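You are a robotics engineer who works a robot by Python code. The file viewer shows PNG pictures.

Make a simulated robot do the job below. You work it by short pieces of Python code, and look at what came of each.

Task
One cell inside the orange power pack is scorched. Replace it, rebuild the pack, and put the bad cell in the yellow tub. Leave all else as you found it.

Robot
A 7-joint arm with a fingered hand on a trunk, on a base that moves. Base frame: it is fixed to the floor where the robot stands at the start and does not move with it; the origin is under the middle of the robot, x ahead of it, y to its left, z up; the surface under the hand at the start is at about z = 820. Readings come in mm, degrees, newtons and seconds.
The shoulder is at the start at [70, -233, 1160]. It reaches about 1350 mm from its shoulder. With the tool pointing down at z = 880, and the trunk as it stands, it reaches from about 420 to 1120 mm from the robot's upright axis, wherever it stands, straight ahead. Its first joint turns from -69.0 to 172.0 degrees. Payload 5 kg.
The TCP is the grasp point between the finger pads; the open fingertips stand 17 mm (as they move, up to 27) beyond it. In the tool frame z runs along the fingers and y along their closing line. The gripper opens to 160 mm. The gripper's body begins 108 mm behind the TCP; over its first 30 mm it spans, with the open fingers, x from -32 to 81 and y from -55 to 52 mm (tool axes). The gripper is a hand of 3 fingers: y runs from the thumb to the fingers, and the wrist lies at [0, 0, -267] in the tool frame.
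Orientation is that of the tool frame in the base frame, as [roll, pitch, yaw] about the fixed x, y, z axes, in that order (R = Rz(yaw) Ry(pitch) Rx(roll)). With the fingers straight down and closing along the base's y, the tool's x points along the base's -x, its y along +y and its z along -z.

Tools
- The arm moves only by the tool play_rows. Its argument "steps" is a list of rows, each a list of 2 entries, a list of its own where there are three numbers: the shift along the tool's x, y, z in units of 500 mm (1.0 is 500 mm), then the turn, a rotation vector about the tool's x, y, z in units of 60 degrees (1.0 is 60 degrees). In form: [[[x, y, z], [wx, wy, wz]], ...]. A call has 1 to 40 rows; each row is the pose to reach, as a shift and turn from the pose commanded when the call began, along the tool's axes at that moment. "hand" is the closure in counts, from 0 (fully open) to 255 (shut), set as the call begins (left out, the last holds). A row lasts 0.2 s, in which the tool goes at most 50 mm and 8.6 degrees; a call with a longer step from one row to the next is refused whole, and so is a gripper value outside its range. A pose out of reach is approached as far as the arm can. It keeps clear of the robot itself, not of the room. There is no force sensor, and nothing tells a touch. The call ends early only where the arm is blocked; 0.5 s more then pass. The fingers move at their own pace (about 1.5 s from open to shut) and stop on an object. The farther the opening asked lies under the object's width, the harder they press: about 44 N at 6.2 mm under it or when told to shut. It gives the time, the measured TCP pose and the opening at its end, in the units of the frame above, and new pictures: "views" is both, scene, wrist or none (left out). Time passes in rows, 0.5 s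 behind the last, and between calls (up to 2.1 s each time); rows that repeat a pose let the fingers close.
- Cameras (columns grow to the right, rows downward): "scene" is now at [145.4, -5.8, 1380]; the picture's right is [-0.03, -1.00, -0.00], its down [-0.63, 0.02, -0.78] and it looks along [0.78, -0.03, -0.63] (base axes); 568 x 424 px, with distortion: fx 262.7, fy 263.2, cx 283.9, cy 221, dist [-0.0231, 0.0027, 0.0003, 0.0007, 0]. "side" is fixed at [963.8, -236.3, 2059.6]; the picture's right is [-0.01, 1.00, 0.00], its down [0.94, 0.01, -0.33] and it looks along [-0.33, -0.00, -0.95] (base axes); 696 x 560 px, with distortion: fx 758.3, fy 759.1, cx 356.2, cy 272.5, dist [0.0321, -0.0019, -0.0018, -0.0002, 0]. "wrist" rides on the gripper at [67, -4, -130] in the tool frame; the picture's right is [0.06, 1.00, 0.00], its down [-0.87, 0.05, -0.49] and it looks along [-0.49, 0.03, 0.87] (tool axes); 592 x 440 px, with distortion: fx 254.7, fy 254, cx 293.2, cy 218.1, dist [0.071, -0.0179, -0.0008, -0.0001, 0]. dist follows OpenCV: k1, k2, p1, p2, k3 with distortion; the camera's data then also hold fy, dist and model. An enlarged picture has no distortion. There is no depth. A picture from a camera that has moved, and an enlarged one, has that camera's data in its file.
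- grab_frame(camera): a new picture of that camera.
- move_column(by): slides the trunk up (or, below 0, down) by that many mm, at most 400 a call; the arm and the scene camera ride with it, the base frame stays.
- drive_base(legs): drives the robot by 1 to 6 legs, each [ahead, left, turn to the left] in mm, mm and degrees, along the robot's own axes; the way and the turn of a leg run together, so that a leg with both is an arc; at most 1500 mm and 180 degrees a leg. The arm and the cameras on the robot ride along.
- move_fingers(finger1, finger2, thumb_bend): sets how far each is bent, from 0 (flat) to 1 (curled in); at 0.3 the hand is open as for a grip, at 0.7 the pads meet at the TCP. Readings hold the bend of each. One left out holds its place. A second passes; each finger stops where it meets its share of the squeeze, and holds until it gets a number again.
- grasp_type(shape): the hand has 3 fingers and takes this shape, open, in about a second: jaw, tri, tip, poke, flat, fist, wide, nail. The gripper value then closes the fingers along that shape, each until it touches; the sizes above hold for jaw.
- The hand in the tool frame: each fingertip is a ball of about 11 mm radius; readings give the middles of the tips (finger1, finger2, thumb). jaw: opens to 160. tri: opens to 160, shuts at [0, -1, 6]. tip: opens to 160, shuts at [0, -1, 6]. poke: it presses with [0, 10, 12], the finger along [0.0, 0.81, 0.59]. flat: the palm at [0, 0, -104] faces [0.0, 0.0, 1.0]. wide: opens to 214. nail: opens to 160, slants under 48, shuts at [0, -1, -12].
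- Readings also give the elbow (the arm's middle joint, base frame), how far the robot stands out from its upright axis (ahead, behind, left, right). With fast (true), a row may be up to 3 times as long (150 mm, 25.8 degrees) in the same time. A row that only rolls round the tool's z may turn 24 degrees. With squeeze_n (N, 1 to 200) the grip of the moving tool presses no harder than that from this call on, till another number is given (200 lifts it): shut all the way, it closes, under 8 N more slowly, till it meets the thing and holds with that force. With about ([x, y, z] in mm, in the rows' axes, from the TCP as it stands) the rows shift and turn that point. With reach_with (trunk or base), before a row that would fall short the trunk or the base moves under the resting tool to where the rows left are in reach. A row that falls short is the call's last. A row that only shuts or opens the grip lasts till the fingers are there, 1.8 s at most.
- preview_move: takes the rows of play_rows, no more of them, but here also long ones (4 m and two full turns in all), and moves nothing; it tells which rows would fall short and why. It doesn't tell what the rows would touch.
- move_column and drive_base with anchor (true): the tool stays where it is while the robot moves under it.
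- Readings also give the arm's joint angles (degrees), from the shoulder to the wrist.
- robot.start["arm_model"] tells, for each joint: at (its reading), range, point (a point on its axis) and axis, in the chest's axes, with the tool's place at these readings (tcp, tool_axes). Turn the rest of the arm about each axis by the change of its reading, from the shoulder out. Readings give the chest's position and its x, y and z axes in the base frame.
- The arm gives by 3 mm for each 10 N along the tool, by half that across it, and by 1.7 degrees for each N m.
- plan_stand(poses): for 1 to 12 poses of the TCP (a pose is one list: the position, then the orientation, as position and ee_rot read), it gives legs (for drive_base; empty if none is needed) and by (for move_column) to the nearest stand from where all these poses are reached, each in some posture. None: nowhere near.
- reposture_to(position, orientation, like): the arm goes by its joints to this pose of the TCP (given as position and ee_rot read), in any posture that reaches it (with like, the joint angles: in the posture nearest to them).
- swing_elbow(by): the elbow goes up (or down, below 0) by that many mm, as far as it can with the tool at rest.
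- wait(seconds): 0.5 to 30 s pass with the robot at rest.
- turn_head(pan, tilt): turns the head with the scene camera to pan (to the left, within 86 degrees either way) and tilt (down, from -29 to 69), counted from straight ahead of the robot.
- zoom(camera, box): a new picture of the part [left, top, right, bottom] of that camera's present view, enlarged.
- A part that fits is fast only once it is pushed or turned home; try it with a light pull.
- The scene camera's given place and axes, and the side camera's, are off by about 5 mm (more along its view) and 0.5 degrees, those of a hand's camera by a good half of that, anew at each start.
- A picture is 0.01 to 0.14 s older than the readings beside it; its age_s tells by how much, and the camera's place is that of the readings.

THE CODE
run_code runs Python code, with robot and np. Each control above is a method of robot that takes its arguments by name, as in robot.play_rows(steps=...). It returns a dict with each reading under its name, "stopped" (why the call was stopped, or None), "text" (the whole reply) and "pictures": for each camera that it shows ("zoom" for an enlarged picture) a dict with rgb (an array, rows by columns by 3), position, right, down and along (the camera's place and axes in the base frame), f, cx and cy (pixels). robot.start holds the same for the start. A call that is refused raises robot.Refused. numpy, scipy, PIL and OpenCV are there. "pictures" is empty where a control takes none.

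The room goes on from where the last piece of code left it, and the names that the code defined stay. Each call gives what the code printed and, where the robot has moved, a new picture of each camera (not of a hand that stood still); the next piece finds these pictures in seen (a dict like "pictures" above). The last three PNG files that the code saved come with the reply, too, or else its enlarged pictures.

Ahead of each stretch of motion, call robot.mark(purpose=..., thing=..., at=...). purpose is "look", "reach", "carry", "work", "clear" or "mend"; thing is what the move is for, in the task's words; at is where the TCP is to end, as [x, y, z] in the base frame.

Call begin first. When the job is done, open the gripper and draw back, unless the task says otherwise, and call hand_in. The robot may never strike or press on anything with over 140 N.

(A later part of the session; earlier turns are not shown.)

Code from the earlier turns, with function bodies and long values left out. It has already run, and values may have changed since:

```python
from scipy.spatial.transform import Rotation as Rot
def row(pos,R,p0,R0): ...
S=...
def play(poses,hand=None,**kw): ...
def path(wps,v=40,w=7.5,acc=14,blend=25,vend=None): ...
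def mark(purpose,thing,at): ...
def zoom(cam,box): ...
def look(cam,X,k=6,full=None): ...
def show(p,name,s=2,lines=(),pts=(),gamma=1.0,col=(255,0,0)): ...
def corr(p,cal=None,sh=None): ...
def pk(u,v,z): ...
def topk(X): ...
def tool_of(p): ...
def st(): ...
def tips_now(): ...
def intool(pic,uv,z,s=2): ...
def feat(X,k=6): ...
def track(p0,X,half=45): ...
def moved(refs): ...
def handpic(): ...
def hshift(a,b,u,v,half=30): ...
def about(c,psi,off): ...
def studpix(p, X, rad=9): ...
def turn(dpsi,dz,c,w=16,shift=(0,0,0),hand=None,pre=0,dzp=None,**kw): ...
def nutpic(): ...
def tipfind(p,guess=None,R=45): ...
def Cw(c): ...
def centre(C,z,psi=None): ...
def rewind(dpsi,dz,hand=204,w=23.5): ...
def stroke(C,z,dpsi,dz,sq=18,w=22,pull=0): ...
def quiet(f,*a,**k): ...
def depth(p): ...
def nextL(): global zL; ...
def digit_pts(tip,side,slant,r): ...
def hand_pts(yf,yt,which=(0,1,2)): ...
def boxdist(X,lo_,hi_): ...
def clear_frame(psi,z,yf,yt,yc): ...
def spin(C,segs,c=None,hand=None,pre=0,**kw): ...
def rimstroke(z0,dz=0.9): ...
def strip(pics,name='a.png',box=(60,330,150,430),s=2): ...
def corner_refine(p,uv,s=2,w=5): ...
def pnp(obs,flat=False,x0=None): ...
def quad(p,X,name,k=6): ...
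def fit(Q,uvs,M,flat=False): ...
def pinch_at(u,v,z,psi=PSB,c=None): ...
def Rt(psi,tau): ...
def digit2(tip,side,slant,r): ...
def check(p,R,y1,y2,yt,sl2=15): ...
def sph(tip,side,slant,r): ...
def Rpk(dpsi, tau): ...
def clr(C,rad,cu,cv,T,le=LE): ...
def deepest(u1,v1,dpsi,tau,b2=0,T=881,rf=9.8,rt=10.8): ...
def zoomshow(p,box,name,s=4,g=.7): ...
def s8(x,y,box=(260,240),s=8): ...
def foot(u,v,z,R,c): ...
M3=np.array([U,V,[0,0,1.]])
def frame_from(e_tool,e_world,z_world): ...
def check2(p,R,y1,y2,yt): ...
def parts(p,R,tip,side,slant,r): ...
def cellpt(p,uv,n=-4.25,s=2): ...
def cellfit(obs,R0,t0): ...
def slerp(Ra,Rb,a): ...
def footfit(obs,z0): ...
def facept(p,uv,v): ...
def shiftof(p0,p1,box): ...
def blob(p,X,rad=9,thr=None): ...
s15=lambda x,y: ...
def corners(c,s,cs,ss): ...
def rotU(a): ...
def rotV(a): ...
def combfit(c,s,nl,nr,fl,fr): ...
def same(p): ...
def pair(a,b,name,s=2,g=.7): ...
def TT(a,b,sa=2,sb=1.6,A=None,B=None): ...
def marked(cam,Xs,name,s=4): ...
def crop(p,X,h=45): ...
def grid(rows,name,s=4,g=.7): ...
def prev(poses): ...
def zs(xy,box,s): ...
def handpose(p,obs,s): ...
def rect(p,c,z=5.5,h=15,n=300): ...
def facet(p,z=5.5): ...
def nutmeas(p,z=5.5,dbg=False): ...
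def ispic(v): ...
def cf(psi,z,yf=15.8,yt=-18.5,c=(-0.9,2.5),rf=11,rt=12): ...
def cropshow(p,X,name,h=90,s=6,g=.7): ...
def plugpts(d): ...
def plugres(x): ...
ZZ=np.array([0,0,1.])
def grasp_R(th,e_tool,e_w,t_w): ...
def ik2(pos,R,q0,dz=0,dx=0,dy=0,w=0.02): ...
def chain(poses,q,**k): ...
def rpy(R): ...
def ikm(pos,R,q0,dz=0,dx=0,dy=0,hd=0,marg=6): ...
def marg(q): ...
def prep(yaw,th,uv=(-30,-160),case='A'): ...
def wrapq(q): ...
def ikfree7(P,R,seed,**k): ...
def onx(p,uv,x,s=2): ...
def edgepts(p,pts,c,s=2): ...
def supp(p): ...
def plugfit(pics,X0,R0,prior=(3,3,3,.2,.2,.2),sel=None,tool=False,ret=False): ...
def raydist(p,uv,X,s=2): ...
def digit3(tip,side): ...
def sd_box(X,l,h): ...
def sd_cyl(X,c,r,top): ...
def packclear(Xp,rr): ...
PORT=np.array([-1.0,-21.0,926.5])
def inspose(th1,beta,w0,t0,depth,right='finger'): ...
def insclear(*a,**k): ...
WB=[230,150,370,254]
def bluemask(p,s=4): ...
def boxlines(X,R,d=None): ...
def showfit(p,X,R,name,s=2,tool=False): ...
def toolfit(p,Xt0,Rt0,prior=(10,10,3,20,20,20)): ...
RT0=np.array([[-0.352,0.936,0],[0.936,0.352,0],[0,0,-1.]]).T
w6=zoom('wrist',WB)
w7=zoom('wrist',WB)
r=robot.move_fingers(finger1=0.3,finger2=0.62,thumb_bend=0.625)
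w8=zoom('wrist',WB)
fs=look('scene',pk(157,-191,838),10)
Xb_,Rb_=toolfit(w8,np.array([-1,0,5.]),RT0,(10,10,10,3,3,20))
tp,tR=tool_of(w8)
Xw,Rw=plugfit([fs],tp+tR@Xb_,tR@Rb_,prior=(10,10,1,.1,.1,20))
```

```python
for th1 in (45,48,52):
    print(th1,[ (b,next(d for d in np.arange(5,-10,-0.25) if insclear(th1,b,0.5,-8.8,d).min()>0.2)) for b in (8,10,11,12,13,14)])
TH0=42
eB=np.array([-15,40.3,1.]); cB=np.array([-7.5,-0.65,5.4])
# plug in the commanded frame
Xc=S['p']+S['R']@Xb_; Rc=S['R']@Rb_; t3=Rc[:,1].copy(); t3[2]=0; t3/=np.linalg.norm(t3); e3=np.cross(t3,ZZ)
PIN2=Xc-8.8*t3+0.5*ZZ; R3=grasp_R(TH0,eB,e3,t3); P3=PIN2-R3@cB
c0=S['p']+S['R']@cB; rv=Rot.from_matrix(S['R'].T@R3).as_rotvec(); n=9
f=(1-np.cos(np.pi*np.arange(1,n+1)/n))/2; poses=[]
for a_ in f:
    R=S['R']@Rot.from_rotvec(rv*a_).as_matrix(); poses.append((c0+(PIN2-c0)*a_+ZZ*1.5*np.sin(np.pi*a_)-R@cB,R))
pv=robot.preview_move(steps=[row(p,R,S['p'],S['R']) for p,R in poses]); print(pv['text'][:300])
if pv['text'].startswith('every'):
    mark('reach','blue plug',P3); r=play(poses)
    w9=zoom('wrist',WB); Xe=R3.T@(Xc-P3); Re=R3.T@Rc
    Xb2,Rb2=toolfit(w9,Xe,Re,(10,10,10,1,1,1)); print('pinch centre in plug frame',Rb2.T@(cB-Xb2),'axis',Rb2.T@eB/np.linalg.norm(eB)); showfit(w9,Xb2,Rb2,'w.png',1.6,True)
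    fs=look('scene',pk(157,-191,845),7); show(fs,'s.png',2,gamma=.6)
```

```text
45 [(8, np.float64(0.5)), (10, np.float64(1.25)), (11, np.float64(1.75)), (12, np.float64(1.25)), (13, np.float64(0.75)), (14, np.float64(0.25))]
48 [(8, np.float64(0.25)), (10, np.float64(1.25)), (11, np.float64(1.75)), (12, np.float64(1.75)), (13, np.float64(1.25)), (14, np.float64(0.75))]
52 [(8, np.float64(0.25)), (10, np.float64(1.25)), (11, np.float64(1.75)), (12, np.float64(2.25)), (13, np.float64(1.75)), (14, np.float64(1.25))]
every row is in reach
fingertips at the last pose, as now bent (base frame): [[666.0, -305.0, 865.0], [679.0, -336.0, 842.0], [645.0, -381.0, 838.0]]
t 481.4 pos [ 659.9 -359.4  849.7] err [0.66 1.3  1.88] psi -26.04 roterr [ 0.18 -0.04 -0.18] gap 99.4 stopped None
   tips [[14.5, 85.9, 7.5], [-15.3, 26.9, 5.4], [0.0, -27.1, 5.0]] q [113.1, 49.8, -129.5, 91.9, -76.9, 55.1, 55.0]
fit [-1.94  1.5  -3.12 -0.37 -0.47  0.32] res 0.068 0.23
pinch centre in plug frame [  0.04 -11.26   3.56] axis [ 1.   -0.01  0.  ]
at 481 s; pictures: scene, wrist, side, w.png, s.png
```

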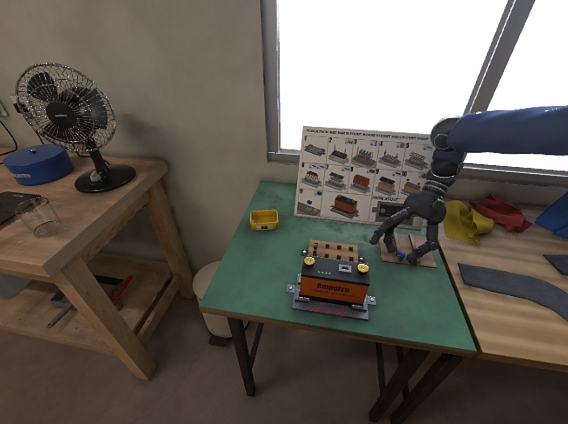

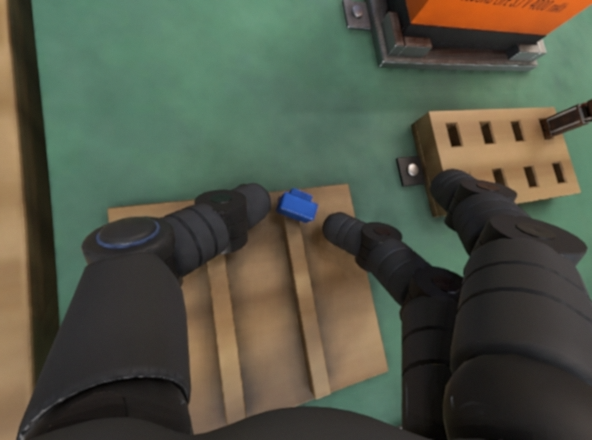

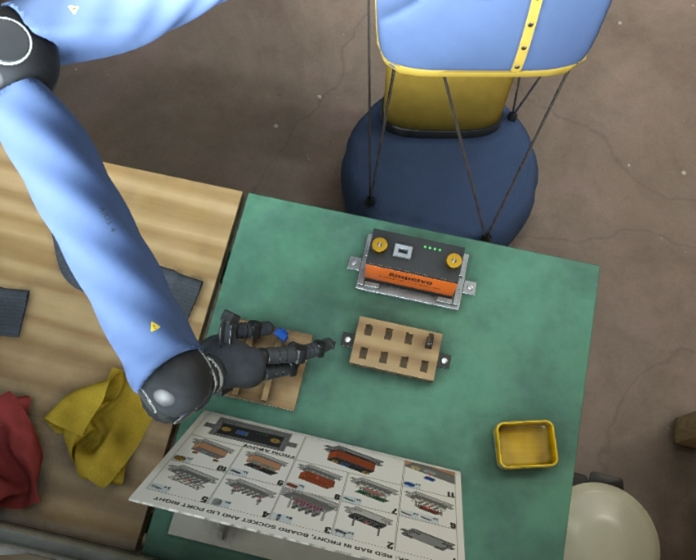

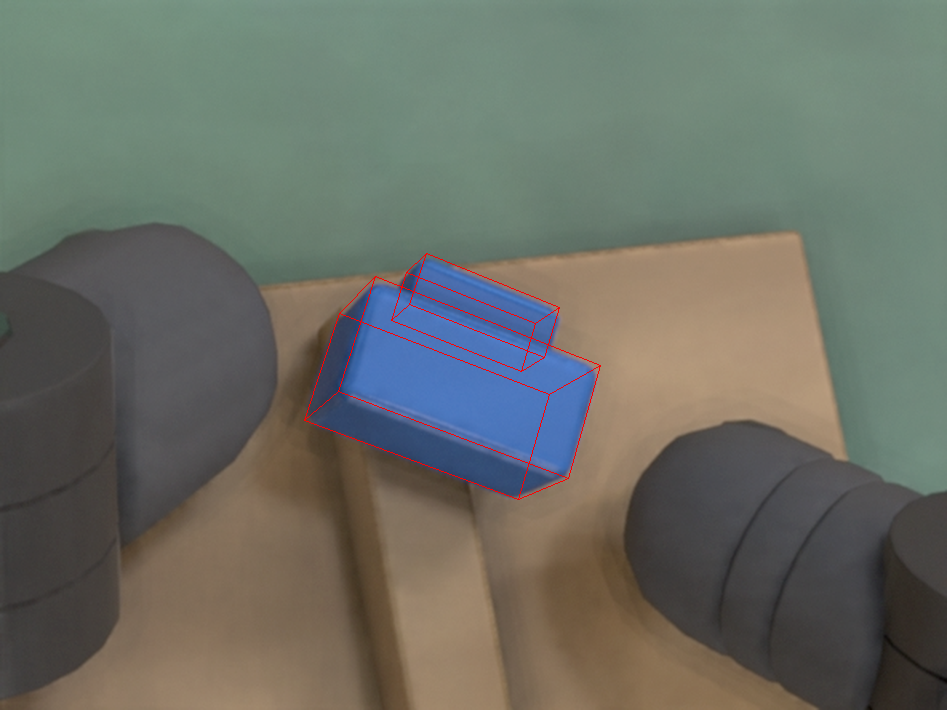

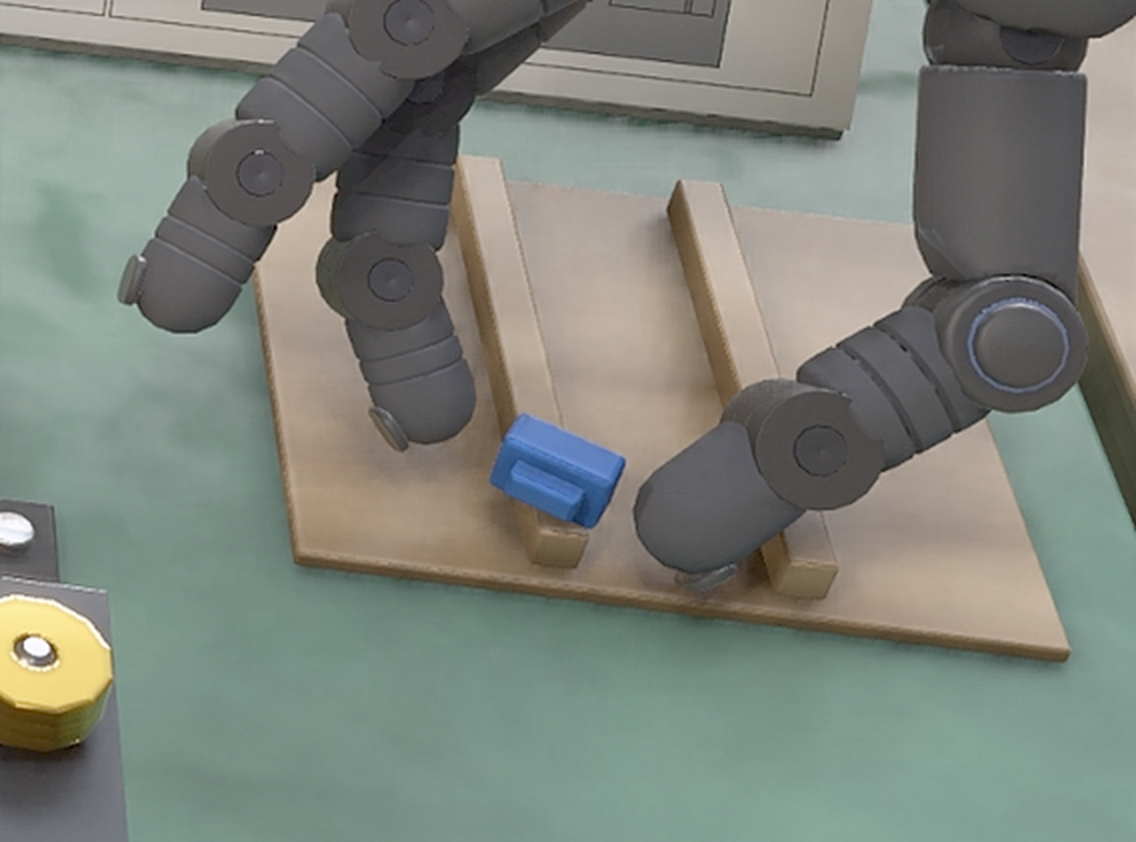

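```python
fs=look('scene',pk(157,-191,840),10); fd=look('side',pk(157,-191,840),11)
Xw,Rw=plugfit([fs,fd],pk(150.5,-186.5,839.1),Rc,prior=(10,10,10,.3,.3,5)); print('plug',topk(Xw),'\n',M3@Rw)
tp,tR=tool_of(w9); print('by wrist',topk(tp+tR@Xb2))
Pn=Xw-tR@Xb2
def circ(X,r,p): 
    a=np.radians(np.arange(0,361,10)); d=X-np.array(p['position']); d/=np.linalg.norm(d); x=np.cross(d,[0,1,0.]); x/=np.linalg.norm(x); y=np.cross(d,x); return X+r*(np.outer(np.cos(a),x)+np.outer(np.sin(a),y))
def showhand(p,P,R,tips,name,s,extra=()):
    show(corr(p),name,s,lines=[circ(P+R@np.array(c),r_,p) for c,r_ in tips]+list(extra),gamma=.6)
tips=[((-15,27,5.7),10.5),((0,-27.3,5),11.8)]
showhand(fs,Pn,tR,tips,'s.png',2,boxlines(Xw,Rw)); showhand(fd,Pn,tR,tips,'d.png',1.6,boxlines(Xw,Rw))
```

```text
fit [ 0.37  0.09  1.11 -0.46  1.62 -0.36] res 0.176 0.54
plug [ 150.85 -186.33  840.21] 
 [[ 0.48 -0.88  0.03]
 [ 0.88  0.48  0.02]
 [-0.03  0.02  1.  ]]
by wrist [ 149.6  -185.14  838.2 ]
at 481 s; pictures: s.png, d.png
```

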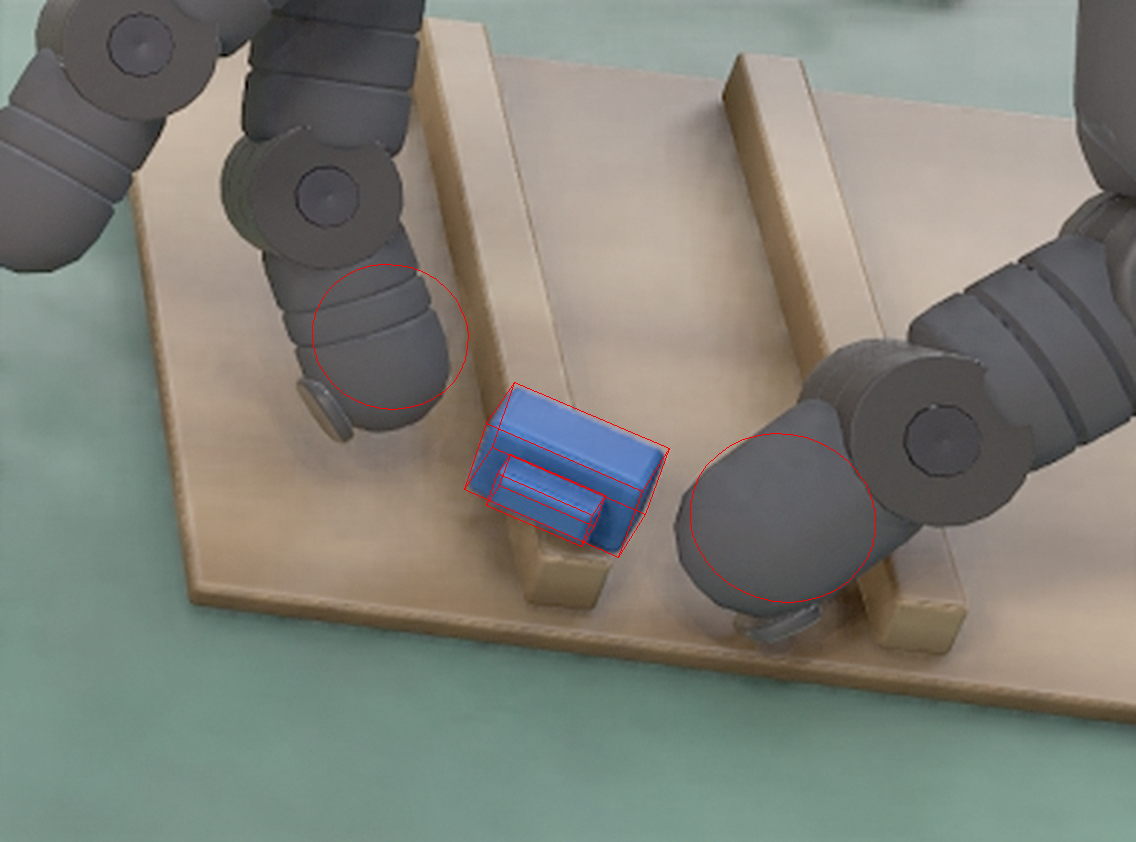

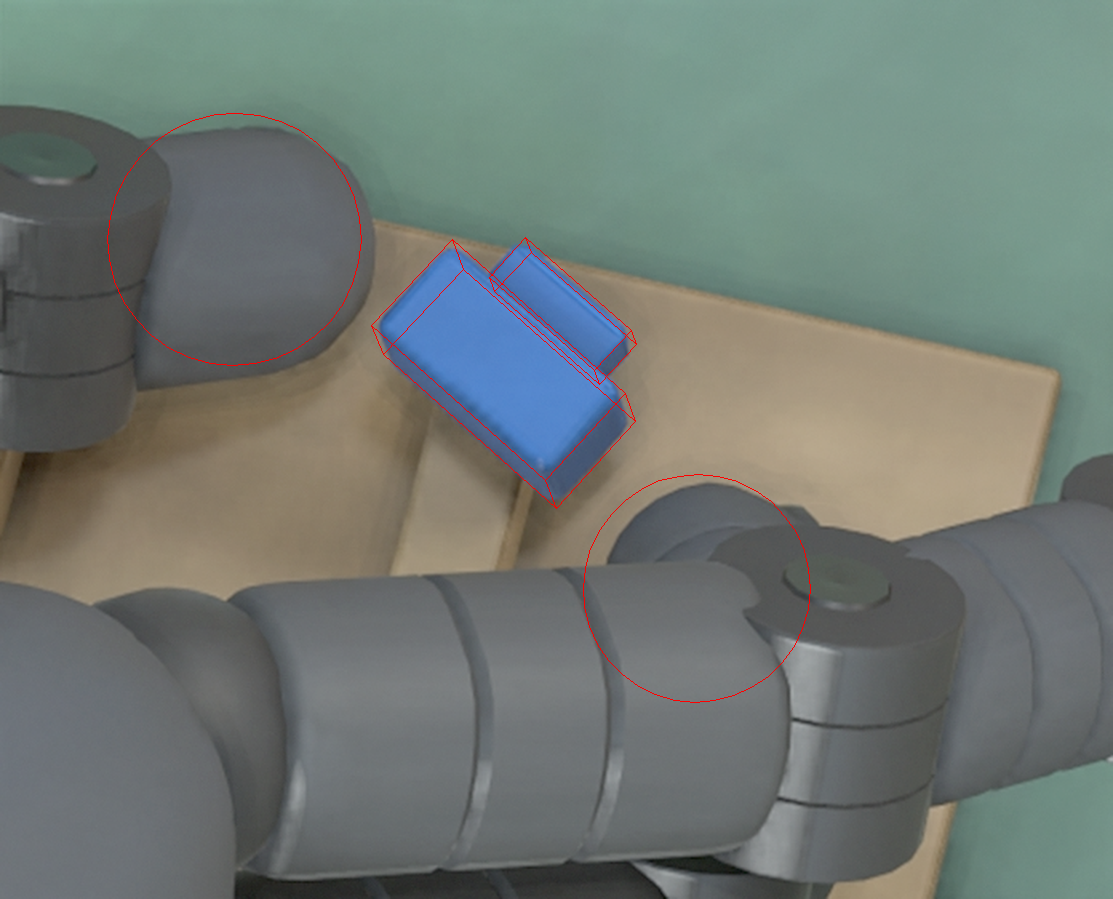

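```python
Xw,Rw=plugfit([fs,fd],pk(150.5,-186.5,839.1),np.array([e3,t3,ZZ]).T,prior=(10,10,10,.01,.01,5)); print('plug',topk(Xw))
BT,e1=TT((769,529),(251,250),2,1.6,fs,fd); BF,e2_=TT((373,360),(712,591),2,1.6,fs,fd)
bt=Rw.T@(pk(*BT)-Xw); bf=Rw.T@(pk(*BF)-Xw); print(BT,e1,BF,e2_); print('thumb',bt,'finger',bf,'D',np.linalg.norm(bt-bf))
# the same along the hand camera's ray
o=np.array(corr(w9,sh=np.zeros(6))['position']); ot=tR.T@(o-tp); d=(Xb2-ot)/np.linalg.norm(Xb2-ot)
for s_ in (0,-1,-2,-3,-4): print(s_,Rb2.T@(np.array([0,-27.3,5])-(Xb2+s_*d)),Rb2.T@(np.array([-15,27,5.7])-(Xb2+s_*d)))
```

```text
fit [ 0.35  0.12  1.03 -0.    0.    0.15] res 0.191 0.57
plug [ 150.81 -186.31  840.13]
[ 149.1  -215.33  839.55] [0.15, 0.15] [ 171.93 -164.4   841.76] [0.26, 0.26]
thumb [-26.37 -12.23  -0.58] finger [29.29 -8.23  1.63] D 55.8514551985369
0 [-27.55 -12.62   1.75] [28.57 -9.73  5.69]
-1 [-27.34 -12.29   0.83] [28.79 -9.41  4.76]
-2 [-27.12 -11.97  -0.09] [29.01 -9.09  3.84]
-3 [-26.9  -11.65  -1.01] [29.23 -8.77  2.92]
-4 [-26.68 -11.33  -1.93] [29.44 -8.45  2.  ]
at 481 s; pictures: none, as the robot has not moved
```

```python
d=1.6*t3-1.4*e3-0.2*ZZ
r=play([(S['p']+d*0.6,S['R']),(S['p']+d,S['R'])])
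r=robot.move_fingers(finger2=0.645,thumb_bend=0.645); print(r['t'],r['fingertips'],r['bend'])
fs=look('scene',pk(157,-191,840),10); fd=look('side',pk(157,-191,840),11); w10=zoom('wrist',WB)
Xw,Rw=plugfit([fs,fd],pk(150.5,-186.5,839.1),np.array([e3,t3,ZZ]).T,prior=(10,10,10,.01,.01,5)); print('plug',topk(Xw))
tgt=[(Xw+Rw@np.array([-23.8,-9.2,0.2]),11.5),(Xw+Rw@np.array([23.3,-8.2,0.9]),10.2)]
show(corr(fs),'s.png',2,lines=[circ(c,r_,fs) for c,r_ in tgt],gamma=.6); show(corr(fd),'d.png',1.6,lines=[circ(c,r_,fd) for c,r_ in tgt],gamma=.6); show(w10,'w.png',1.6,gamma=.7)
```

```text
t 482.3 pos [ 658.6 -359.8  849.8] err [1.49 0.93 2.18] psi -26.04 roterr [ 0.18 -0.04 -0.18] gap 104.9 stopped None
   tips [[14.7, 91.3, 4.9], [-15.3, 26.9, 5.4], [0.0, -28.5, 4.4]] q [113.1, 50.0, -129.4, 92.2, -76.9, 55.0, 55.1]
483.6 [[14.7, 91.3, 4.9], [-14.8, 23.2, 6.7], [0.8, -23.2, 4.7]] [0.29, 0.64, 0.64]
fit [ 1.29  1.32  0.99 -0.    0.    4.14] res 0.17 0.56
plug [ 151.49 -184.94  840.09]
at 484 s; pictures: scene, wrist, side, s.png, d.png, w.png
```

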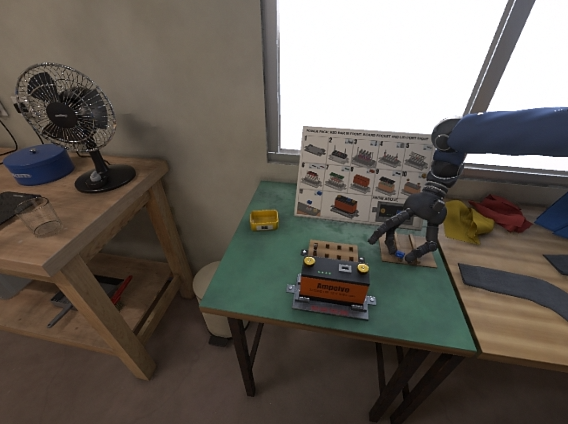

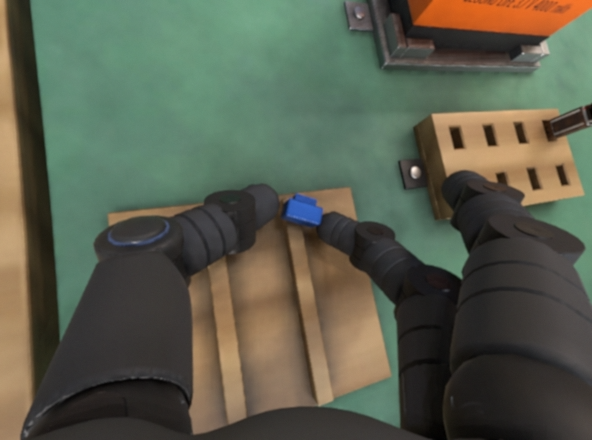

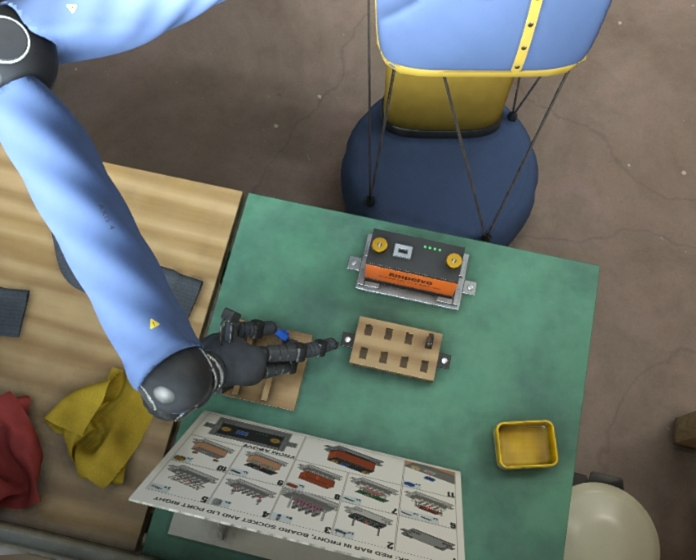

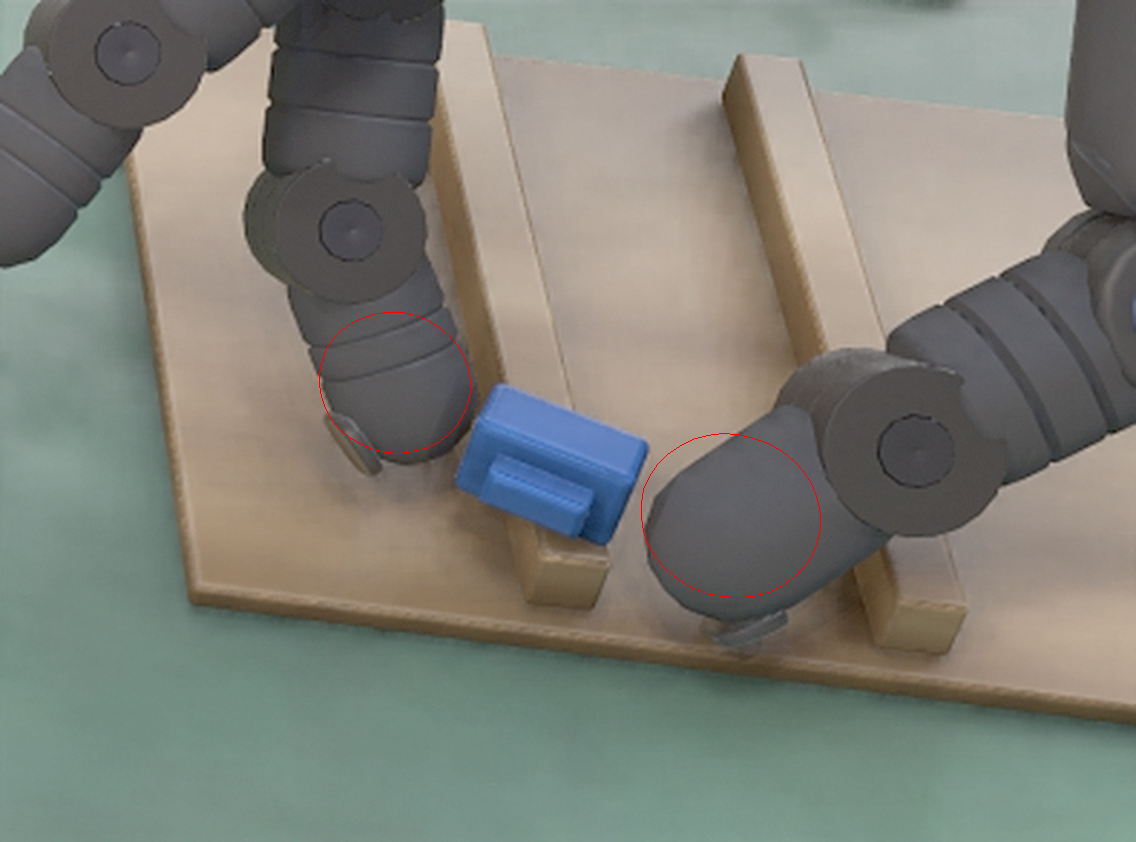

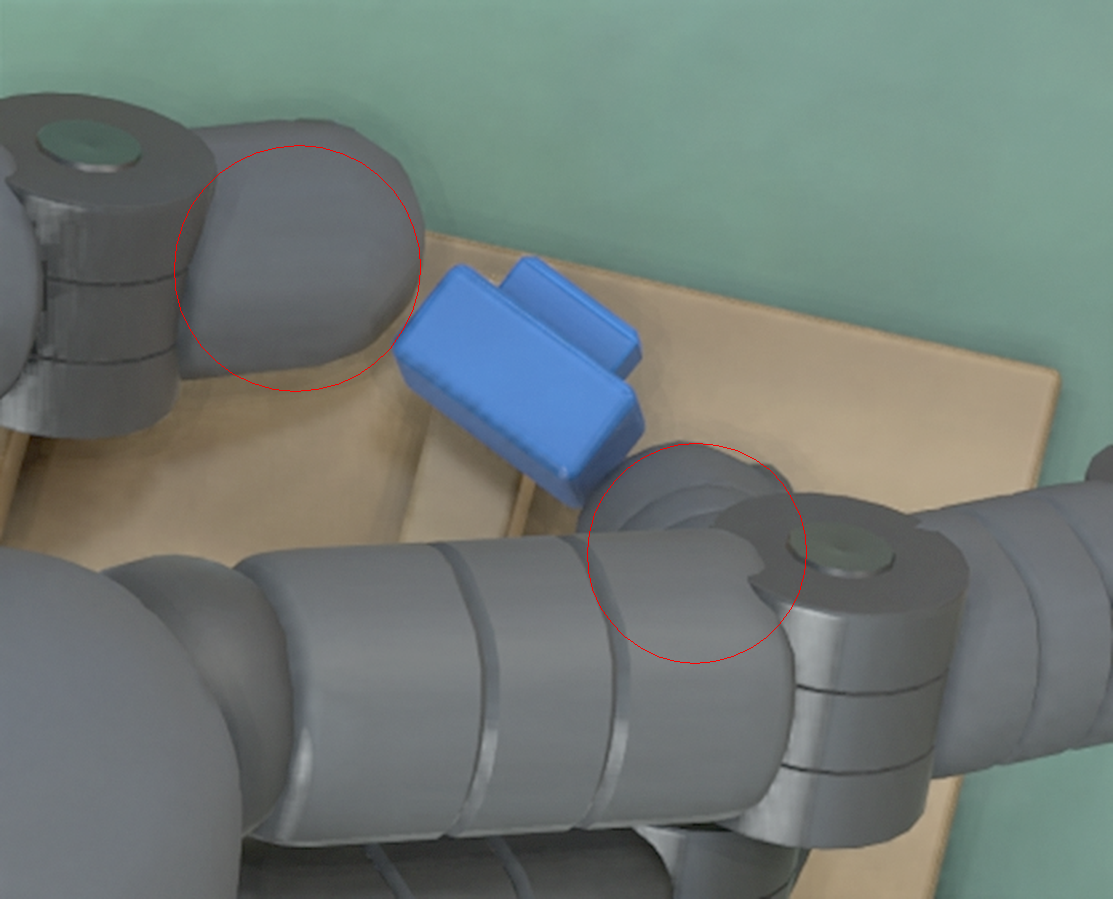

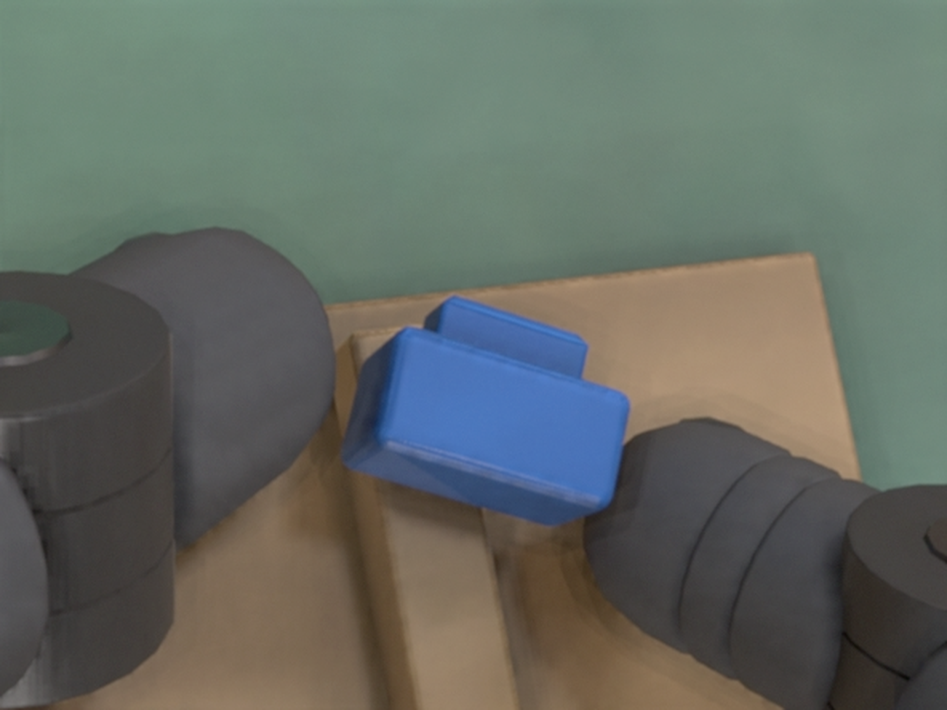

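```python
BT,e1=TT((736,538),(302,242),2,1.6,fs,fd); BF,e2_=TT((402,392),(686,549),2,1.6,fs,fd)
Xw2=Xw-[0,0,0.6]
bt=Rw.T@(pk(*BT)-Xw2); bf=Rw.T@(pk(*BF)-Xw2); print(e1,e2_,'thumb',bt,'finger',bf,'D',np.linalg.norm(bt-bf)); print('tool y in plug',Rw.T@S['R'][:,1])
w10=zoom('wrist',WB); Xb2,Rb2=toolfit(w10,Xb2,Rb2,(10,10,10,2,2,5)); print('by wrist: thumb',Rb2.T@(np.array([0,-23,5])-Xb2),'finger',Rb2.T@(np.array([-15,22.5,6])-Xb2))
```

```text
[0.1, 0.1] [0.03, 0.03] thumb [-25.44  -6.73  -0.57] finger [22.01 -8.29  0.25] D 47.484066323993346
tool y in plug [0.95 0.18 0.25]
fit [4.2  0.77 1.97 0.72 0.43 4.16] res 0.066 0.28
by wrist: thumb [-27.37  -6.88   1.13] finger [20.47 -9.35  2.36]
at 484 s; pictures: 1164_zoom.png
```

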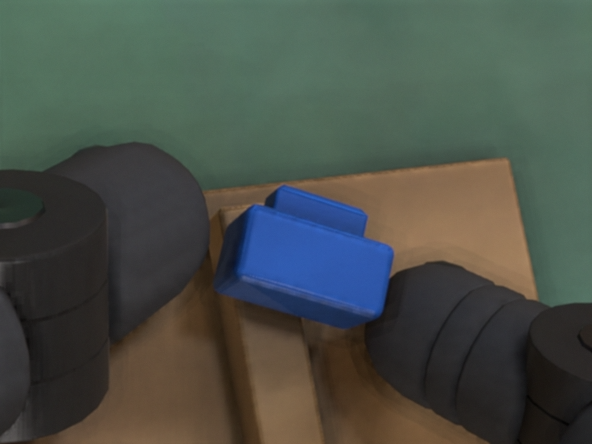

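```python
cF=np.array([-15,21,6.]); Rz=Rot.from_euler('z',3.4,degrees=True).as_matrix(); Fw=S['p']+S['R']@cF; Rn=Rz@S['R']
Rh=Rot.from_euler('z',1.7,degrees=True).as_matrix()@S['R']
r=play([(Fw-Rh@cF,Rh),(Fw-Rn@cF+0.3*e3,Rn)],None,squeeze_n=5)
r=robot.move_fingers(finger2=0.675,thumb_bend=0.675); print(r['t'],r['fingertips'],r['bend'])
w11=zoom('wrist',WB); show(w11,'w.png',1.6,gamma=.7)
```

```text
t 484.5 pos [ 658.5 -358.9  848.3] err [0.09 2.6  0.68] psi -22.87 roterr [ 0.2   0.07 -0.38] gap 98.9 stopped None
   tips [[14.7, 91.3, 4.9], [-14.8, 23.2, 6.7], [0.4, -21.6, 4.9]] q [113.9, 47.7, -131.9, 91.3, -77.5, 56.2, 51.1]
485.8 [[14.7, 91.3, 4.9], [-14.4, 22.9, 8.0], [-0.3, -16.7, 5.5]] [0.3, 0.64, 0.67]
at 486 s; pictures: scene, wrist, side, w.png
```

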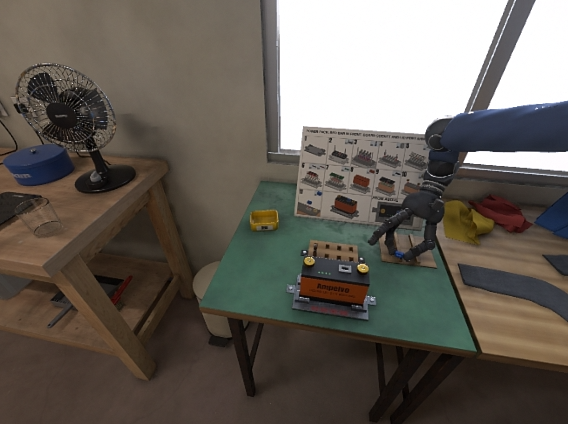

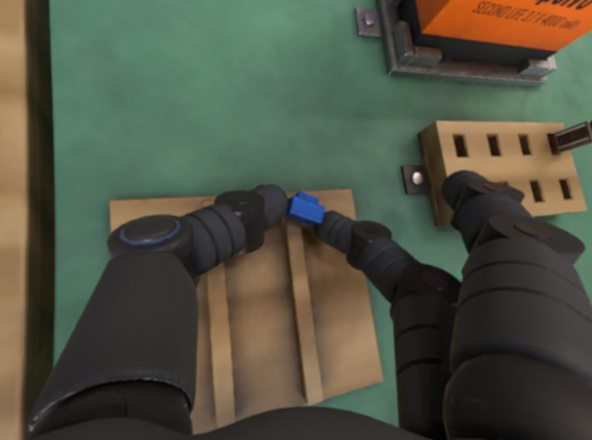

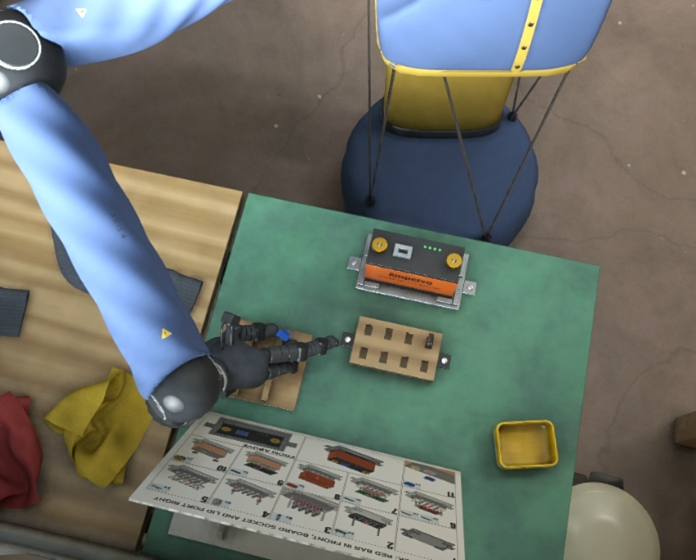

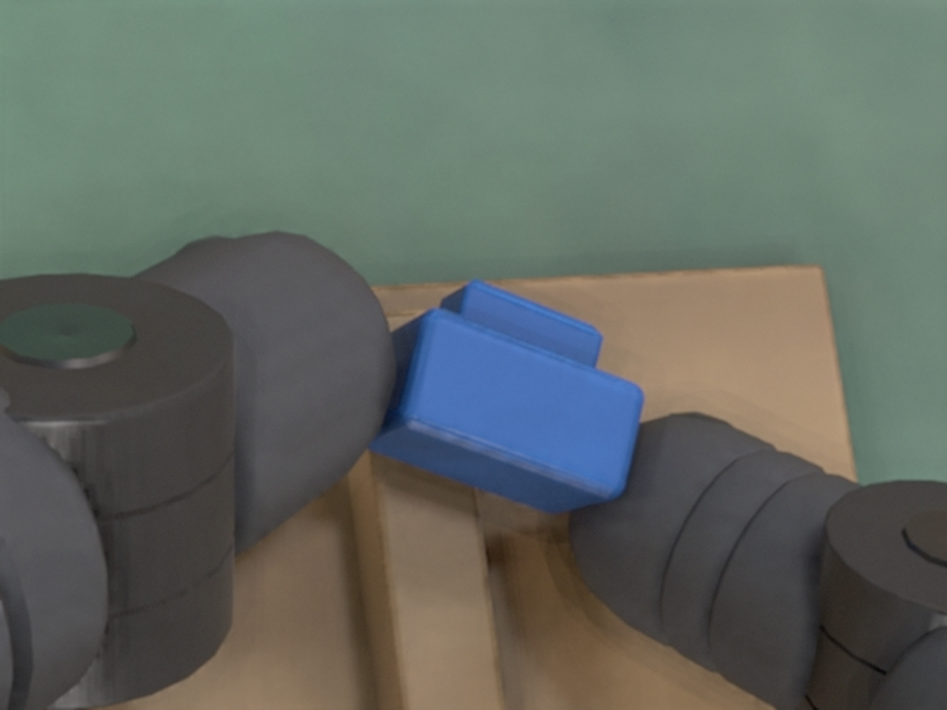

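```python
fs=look('scene',pk(157,-191,840),10); fd=look('side',pk(157,-191,840),11); w11=zoom('wrist',WB)
Xw,Rw=plugfit([fs,fd],Xw,Rw,prior=(10,10,10,2,2,5)); print('plug',topk(Xw),'\n',M3@Rw)
Xw2=Xw-[0,0,0.6]
tgt=[(Xw2+Rw@np.array([-22.2,-8.7,0.3]),11.5),(Xw2+Rw@np.array([21,-8.7,0.3]),10.2)]
show(corr(fs),'s.png',2,lines=[circ(c,r_,fs) for c,r_ in tgt]+boxlines(Xw,Rw),gamma=.6); show(corr(fd),'d.png',1.6,lines=[circ(c,r_,fd) for c,r_ in tgt]+boxlines(Xw,Rw),gamma=.6)
```

```text
fit [ 0.39  1.24  0.56 -4.28  6.38  1.21] res 0.202 1.25
plug [ 151.61 -183.65  840.66] 
 [[ 0.39 -0.92  0.09]
 [ 0.91  0.39  0.1 ]
 [-0.13  0.05  0.99]]
at 486 s; pictures: s.png, d.png
```

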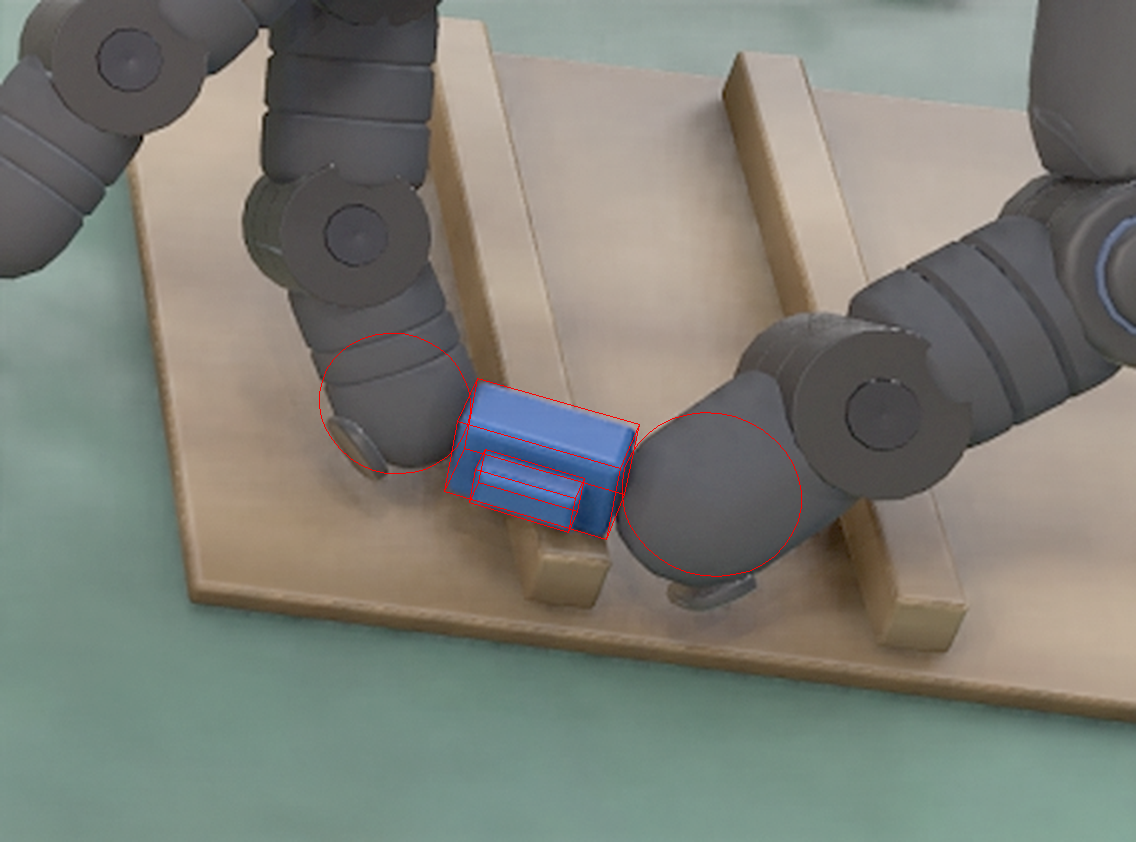

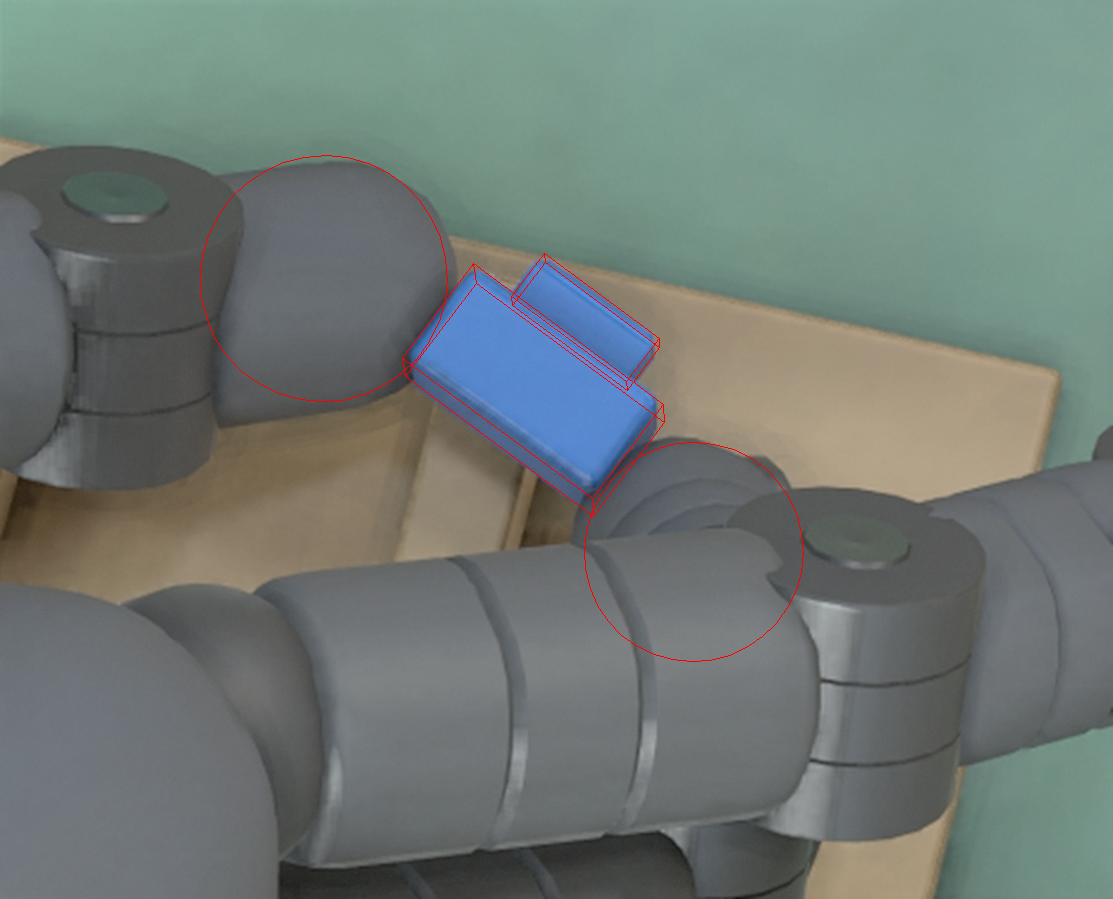

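```python
tp,tR=tool_of(w11)
Xb3,Rb3=toolfit(w11,tR.T@(Xw-tp),tR.T@Rw,(10,10,10,5,5,5)); print('wrist',Xb3,'\n',Rb3); print('fixed',tR.T@(Xw-tp),'\n',tR.T@Rw)
showfit(w11,Xb3,Rb3,'w.png',1.6,True)
tips_=np.array(robot.wait(seconds=0.5)['fingertips']) if False else None
def plug_target(depth,beta,du=0,dv=0,yaw=0,lean=0):
    """world pose of the plug: tongue tip centre at depth under the port's top"""
    Rp=Rot.from_euler('z',yaw,degrees=True).as_matrix()@Rot.from_euler('y',lean,degrees=True).as_matrix()@Rot.from_euler('x',-beta,degrees=True).as_matrix()@np.array([[0,-1,0],[0,0,-1],[1,0,0.]]).T
    X=PORT+[du,dv,-depth]-Rp@np.array([0,5.05,0]); return pk(*X),M3.T@Rp
def hand_for(Xp,Rp,Xi,Ri): R=Rp@Ri.T; return Xp-R@Xi,R
# pose in the hand: axis along the line of the tips, roll about it from the pictures
def inhand(Rfit,F,T,t0=-8.7,w0=0.0):
    e=np.array(F,float)-T; e/=np.linalg.norm(e); t=Rfit[:,1]-e*(Rfit[:,1]@e); t/=np.linalg.norm(t); Ri=np.array([e,t,np.cross(e,t)]).T
    return (np.array(F)+T)/2+0.65*e-t0*t-w0*Ri[:,2],Ri
Xi,Ri=inhand(tR.T@Rw,(-15,22.6,6.8),(0,-17,5.0)); print('model',Xi,'\n',Ri)
PH,RH=hand_for(*plug_target(-14,11),Xi,Ri); print(topk(PH),'tilt',np.degrees(np.arccos(-RH[2,2])))
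def rollto(R0,R1,a,sgn):
    """R0 to R1: the z axis swings the short way while the hand rolls in the given sense"""
    z0,z1=R0[:,2],R1[:,2]; ax=np.cross(z0,z1); an=np.arctan2(np.linalg.norm(ax),z0@z1); ax/=np.linalg.norm(ax)
    M=(Rot.from_rotvec(ax*an).as_matrix()@R0).T@R1; ph=np.arctan2(M[1,0],M[0,0]); ph=ph if np.sign(ph)==sgn else ph+sgn*2*np.pi
    return Rot.from_rotvec(ax*an*a).as_matrix()@R0@Rot.from_euler('z',ph*a).as_matrix(),np.degrees(ph)
cp=np.array([-7.5,2.8,5.9]); c0=S['p']+S['R']@cp; c1=PH+RH@cp
W_=[(0,c0+[0,0,22]),(0.25,pk(135,-170,915)),(0.55,pk(85,-115,985)),(0.85,pk(20,-42,1000)),(1,c1+[0,0,24]),(1,c1)]
wp=[]
for a_,c in W_:
    R,ph=rollto(S['R'],RH,a_,-1); wp.append((c-R@cp,R))
print('roll',ph); ps=path(wp,v=30,w=8.2,acc=8,blend=14,vend=4); print(len(ps))
D=[digit3((-15,22.6,6.8),1),digit3((0,-17,5),-1)]; idle=(np.array([(15,91,5),(15,84,-20),(15,72,-45),(15,60,-62),(15,45,-95),(74,-4,-135)]),np.array([13,15,13,16,15,28.]))
q=S['last']['joint angles']
for p,R in ps[::3]+ps[-1:]:
    cl=[min(packclear(np.array([topk(x) for x in p+P_@R.T]),r_)) for P_,r_ in D+[idle]]; low=min((p+P_@R.T)[:,2].min() for P_,r_ in D)
    q,e=ikm(p,R,q); print(topk(p).round(),np.round(cl),round(low),q.round().astype(int),round(e,1))
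print(robot.preview_move(steps=[row(p,R,S['p'],S['R']) for p,R in ps[:24]])['text'][:300])
```

```text
fit [-1.68  3.89 -5.56 -2.15 -4.63  1.26] res 0.223 0.82
wrist [-4.44  6.04 16.89] 
 [[-0.38  0.69  0.61]
 [ 0.91  0.18  0.36]
 [ 0.14  0.7  -0.7 ]]
fixed [-2.83  4.59 10.25] 
 [[-0.4   0.74  0.54]
 [ 0.91  0.22  0.36]
 [ 0.14  0.64 -0.76]]
model [-1.38  5.56 11.47] 
 [[-0.35  0.73  0.58]
 [ 0.93  0.25  0.26]
 [ 0.04  0.64 -0.77]]
[  7.21 -12.52 951.81] tilt 51.92249575847737
roll -190.0780680804179
30
[ 156. -194.  853.] [155. 169. 119.] 831 [ 116   46 -137   91  -74   59   51] 0.0
[ 150. -190.  884.] [143. 163.  96.] 859 [ 120   43 -140   91  -76   62   36] 0.0
[ 140. -182.  910.] [122. 153.  77.] 882 [ 123   39 -144   92  -78   65   10] 0.0
[ 125. -164.  937.] [ 96. 129.  91.] 907 [ 126   35 -147   94  -78   69  -15] 0.0
[ 107. -140.  964.] [ 80.  99. 113.] 935 [ 127   31 -147   95  -81   71  -40] 0.0
[  86. -114.  987.] [ 81.  73. 127.] 957 [ 129   27 -147   97  -81   73  -63] 0.0
[ 60. -79. 992.] [ 69.  52. 114.] 965 [ 130   23 -147  100  -77   76  -82] 0.0
[ 33. -45. 997.] [64. 49. 89.] 975 [ 131   19 -147  103  -72   78 -100] 0.0
[ 15. -22. 983.] [45. 40. 50.] 967 [ 130   17 -145  104  -70   78 -119] 0.0
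[  7. -13. 962.] [23. 24. 19.] 949 [ 127   16 -143  104  -70   76 -126] 0.0
[  7. -13. 952.] [13. 14. 13.] 938 [ 126   17 -142  104  -70   75 -126] 0.0
every row is in reach
fingertips at the last pose, as now bent (base frame): [[550.0, -261.0, 985.0], [541.0, -188.0, 998.0], [559.0, -153.0, 984.0]]
at 486 s; pictures: scene, wrist, side, w.png
```

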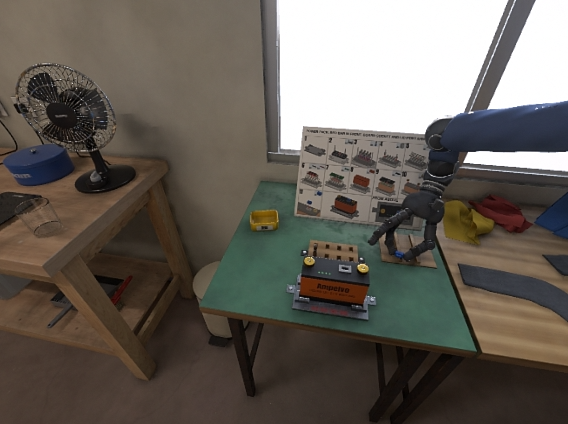

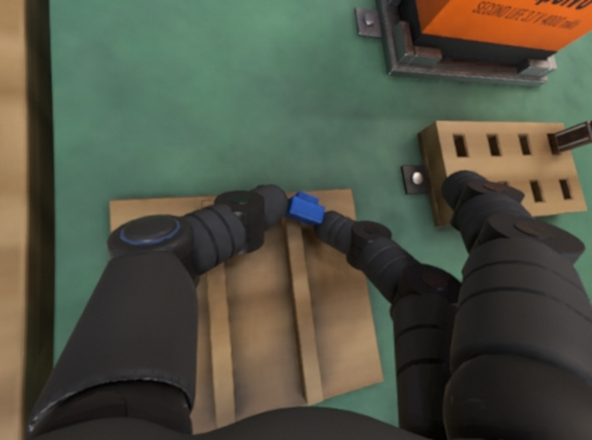

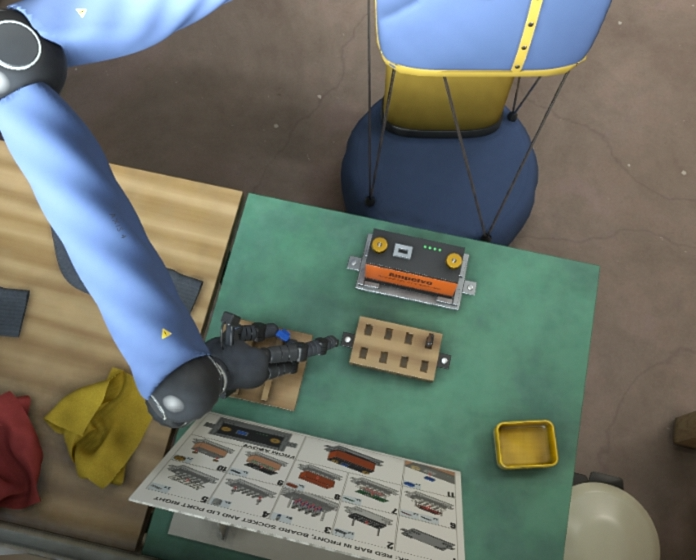

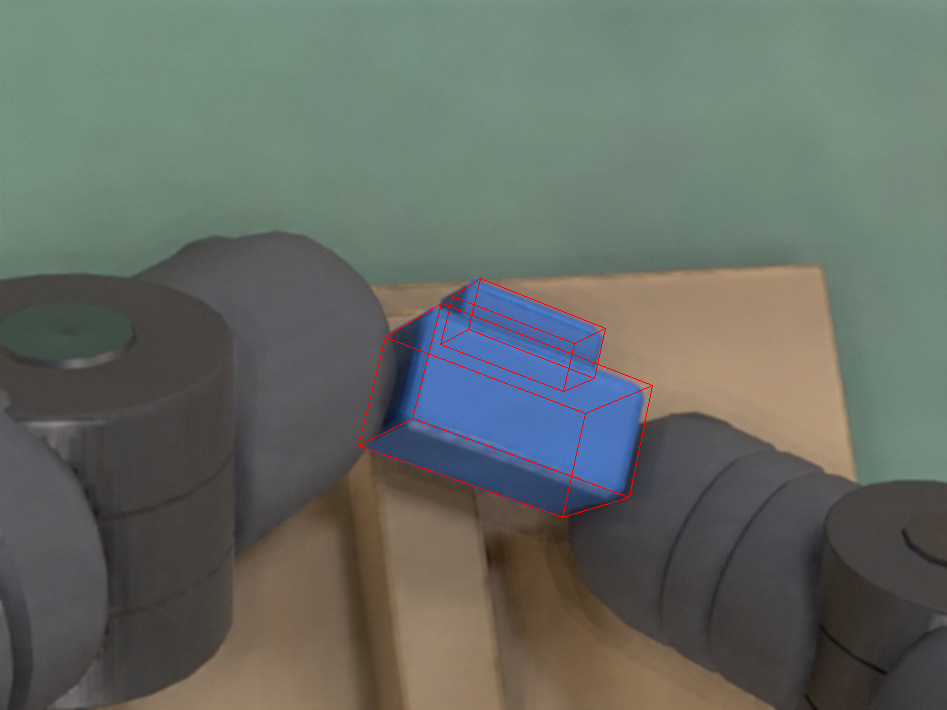

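```python
mark('carry','blue plug',PH)
r=play(ps)
Xh=pk(-1,-21,938)
fs=look('scene',Xh,9); fd=look('side',Xh,10); w12=zoom('wrist',WB)
show(fs,'s.png',2,gamma=.6); show(fd,'d.png',1.6,gamma=.6); show(w12,'w.png',1.6,gamma=.6)
```

```text
t 492.1 pos [ 552.3 -150.3  952.7] err [1.17 2.47 0.89] psi -177.31 roterr [ 0.01 -0.07 -0.13] gap 94.3 stopped None
   tips [[14.7, 91.3, 4.9], [-14.7, 20.7, 8.8], [-0.3, -16.7, 5.5]] q [126.8, 16.7, -142.1, 104.9, -67.9, 74.8, -122.8]
at 492 s; pictures: scene, wrist, side, s.png, d.png, w.png
```

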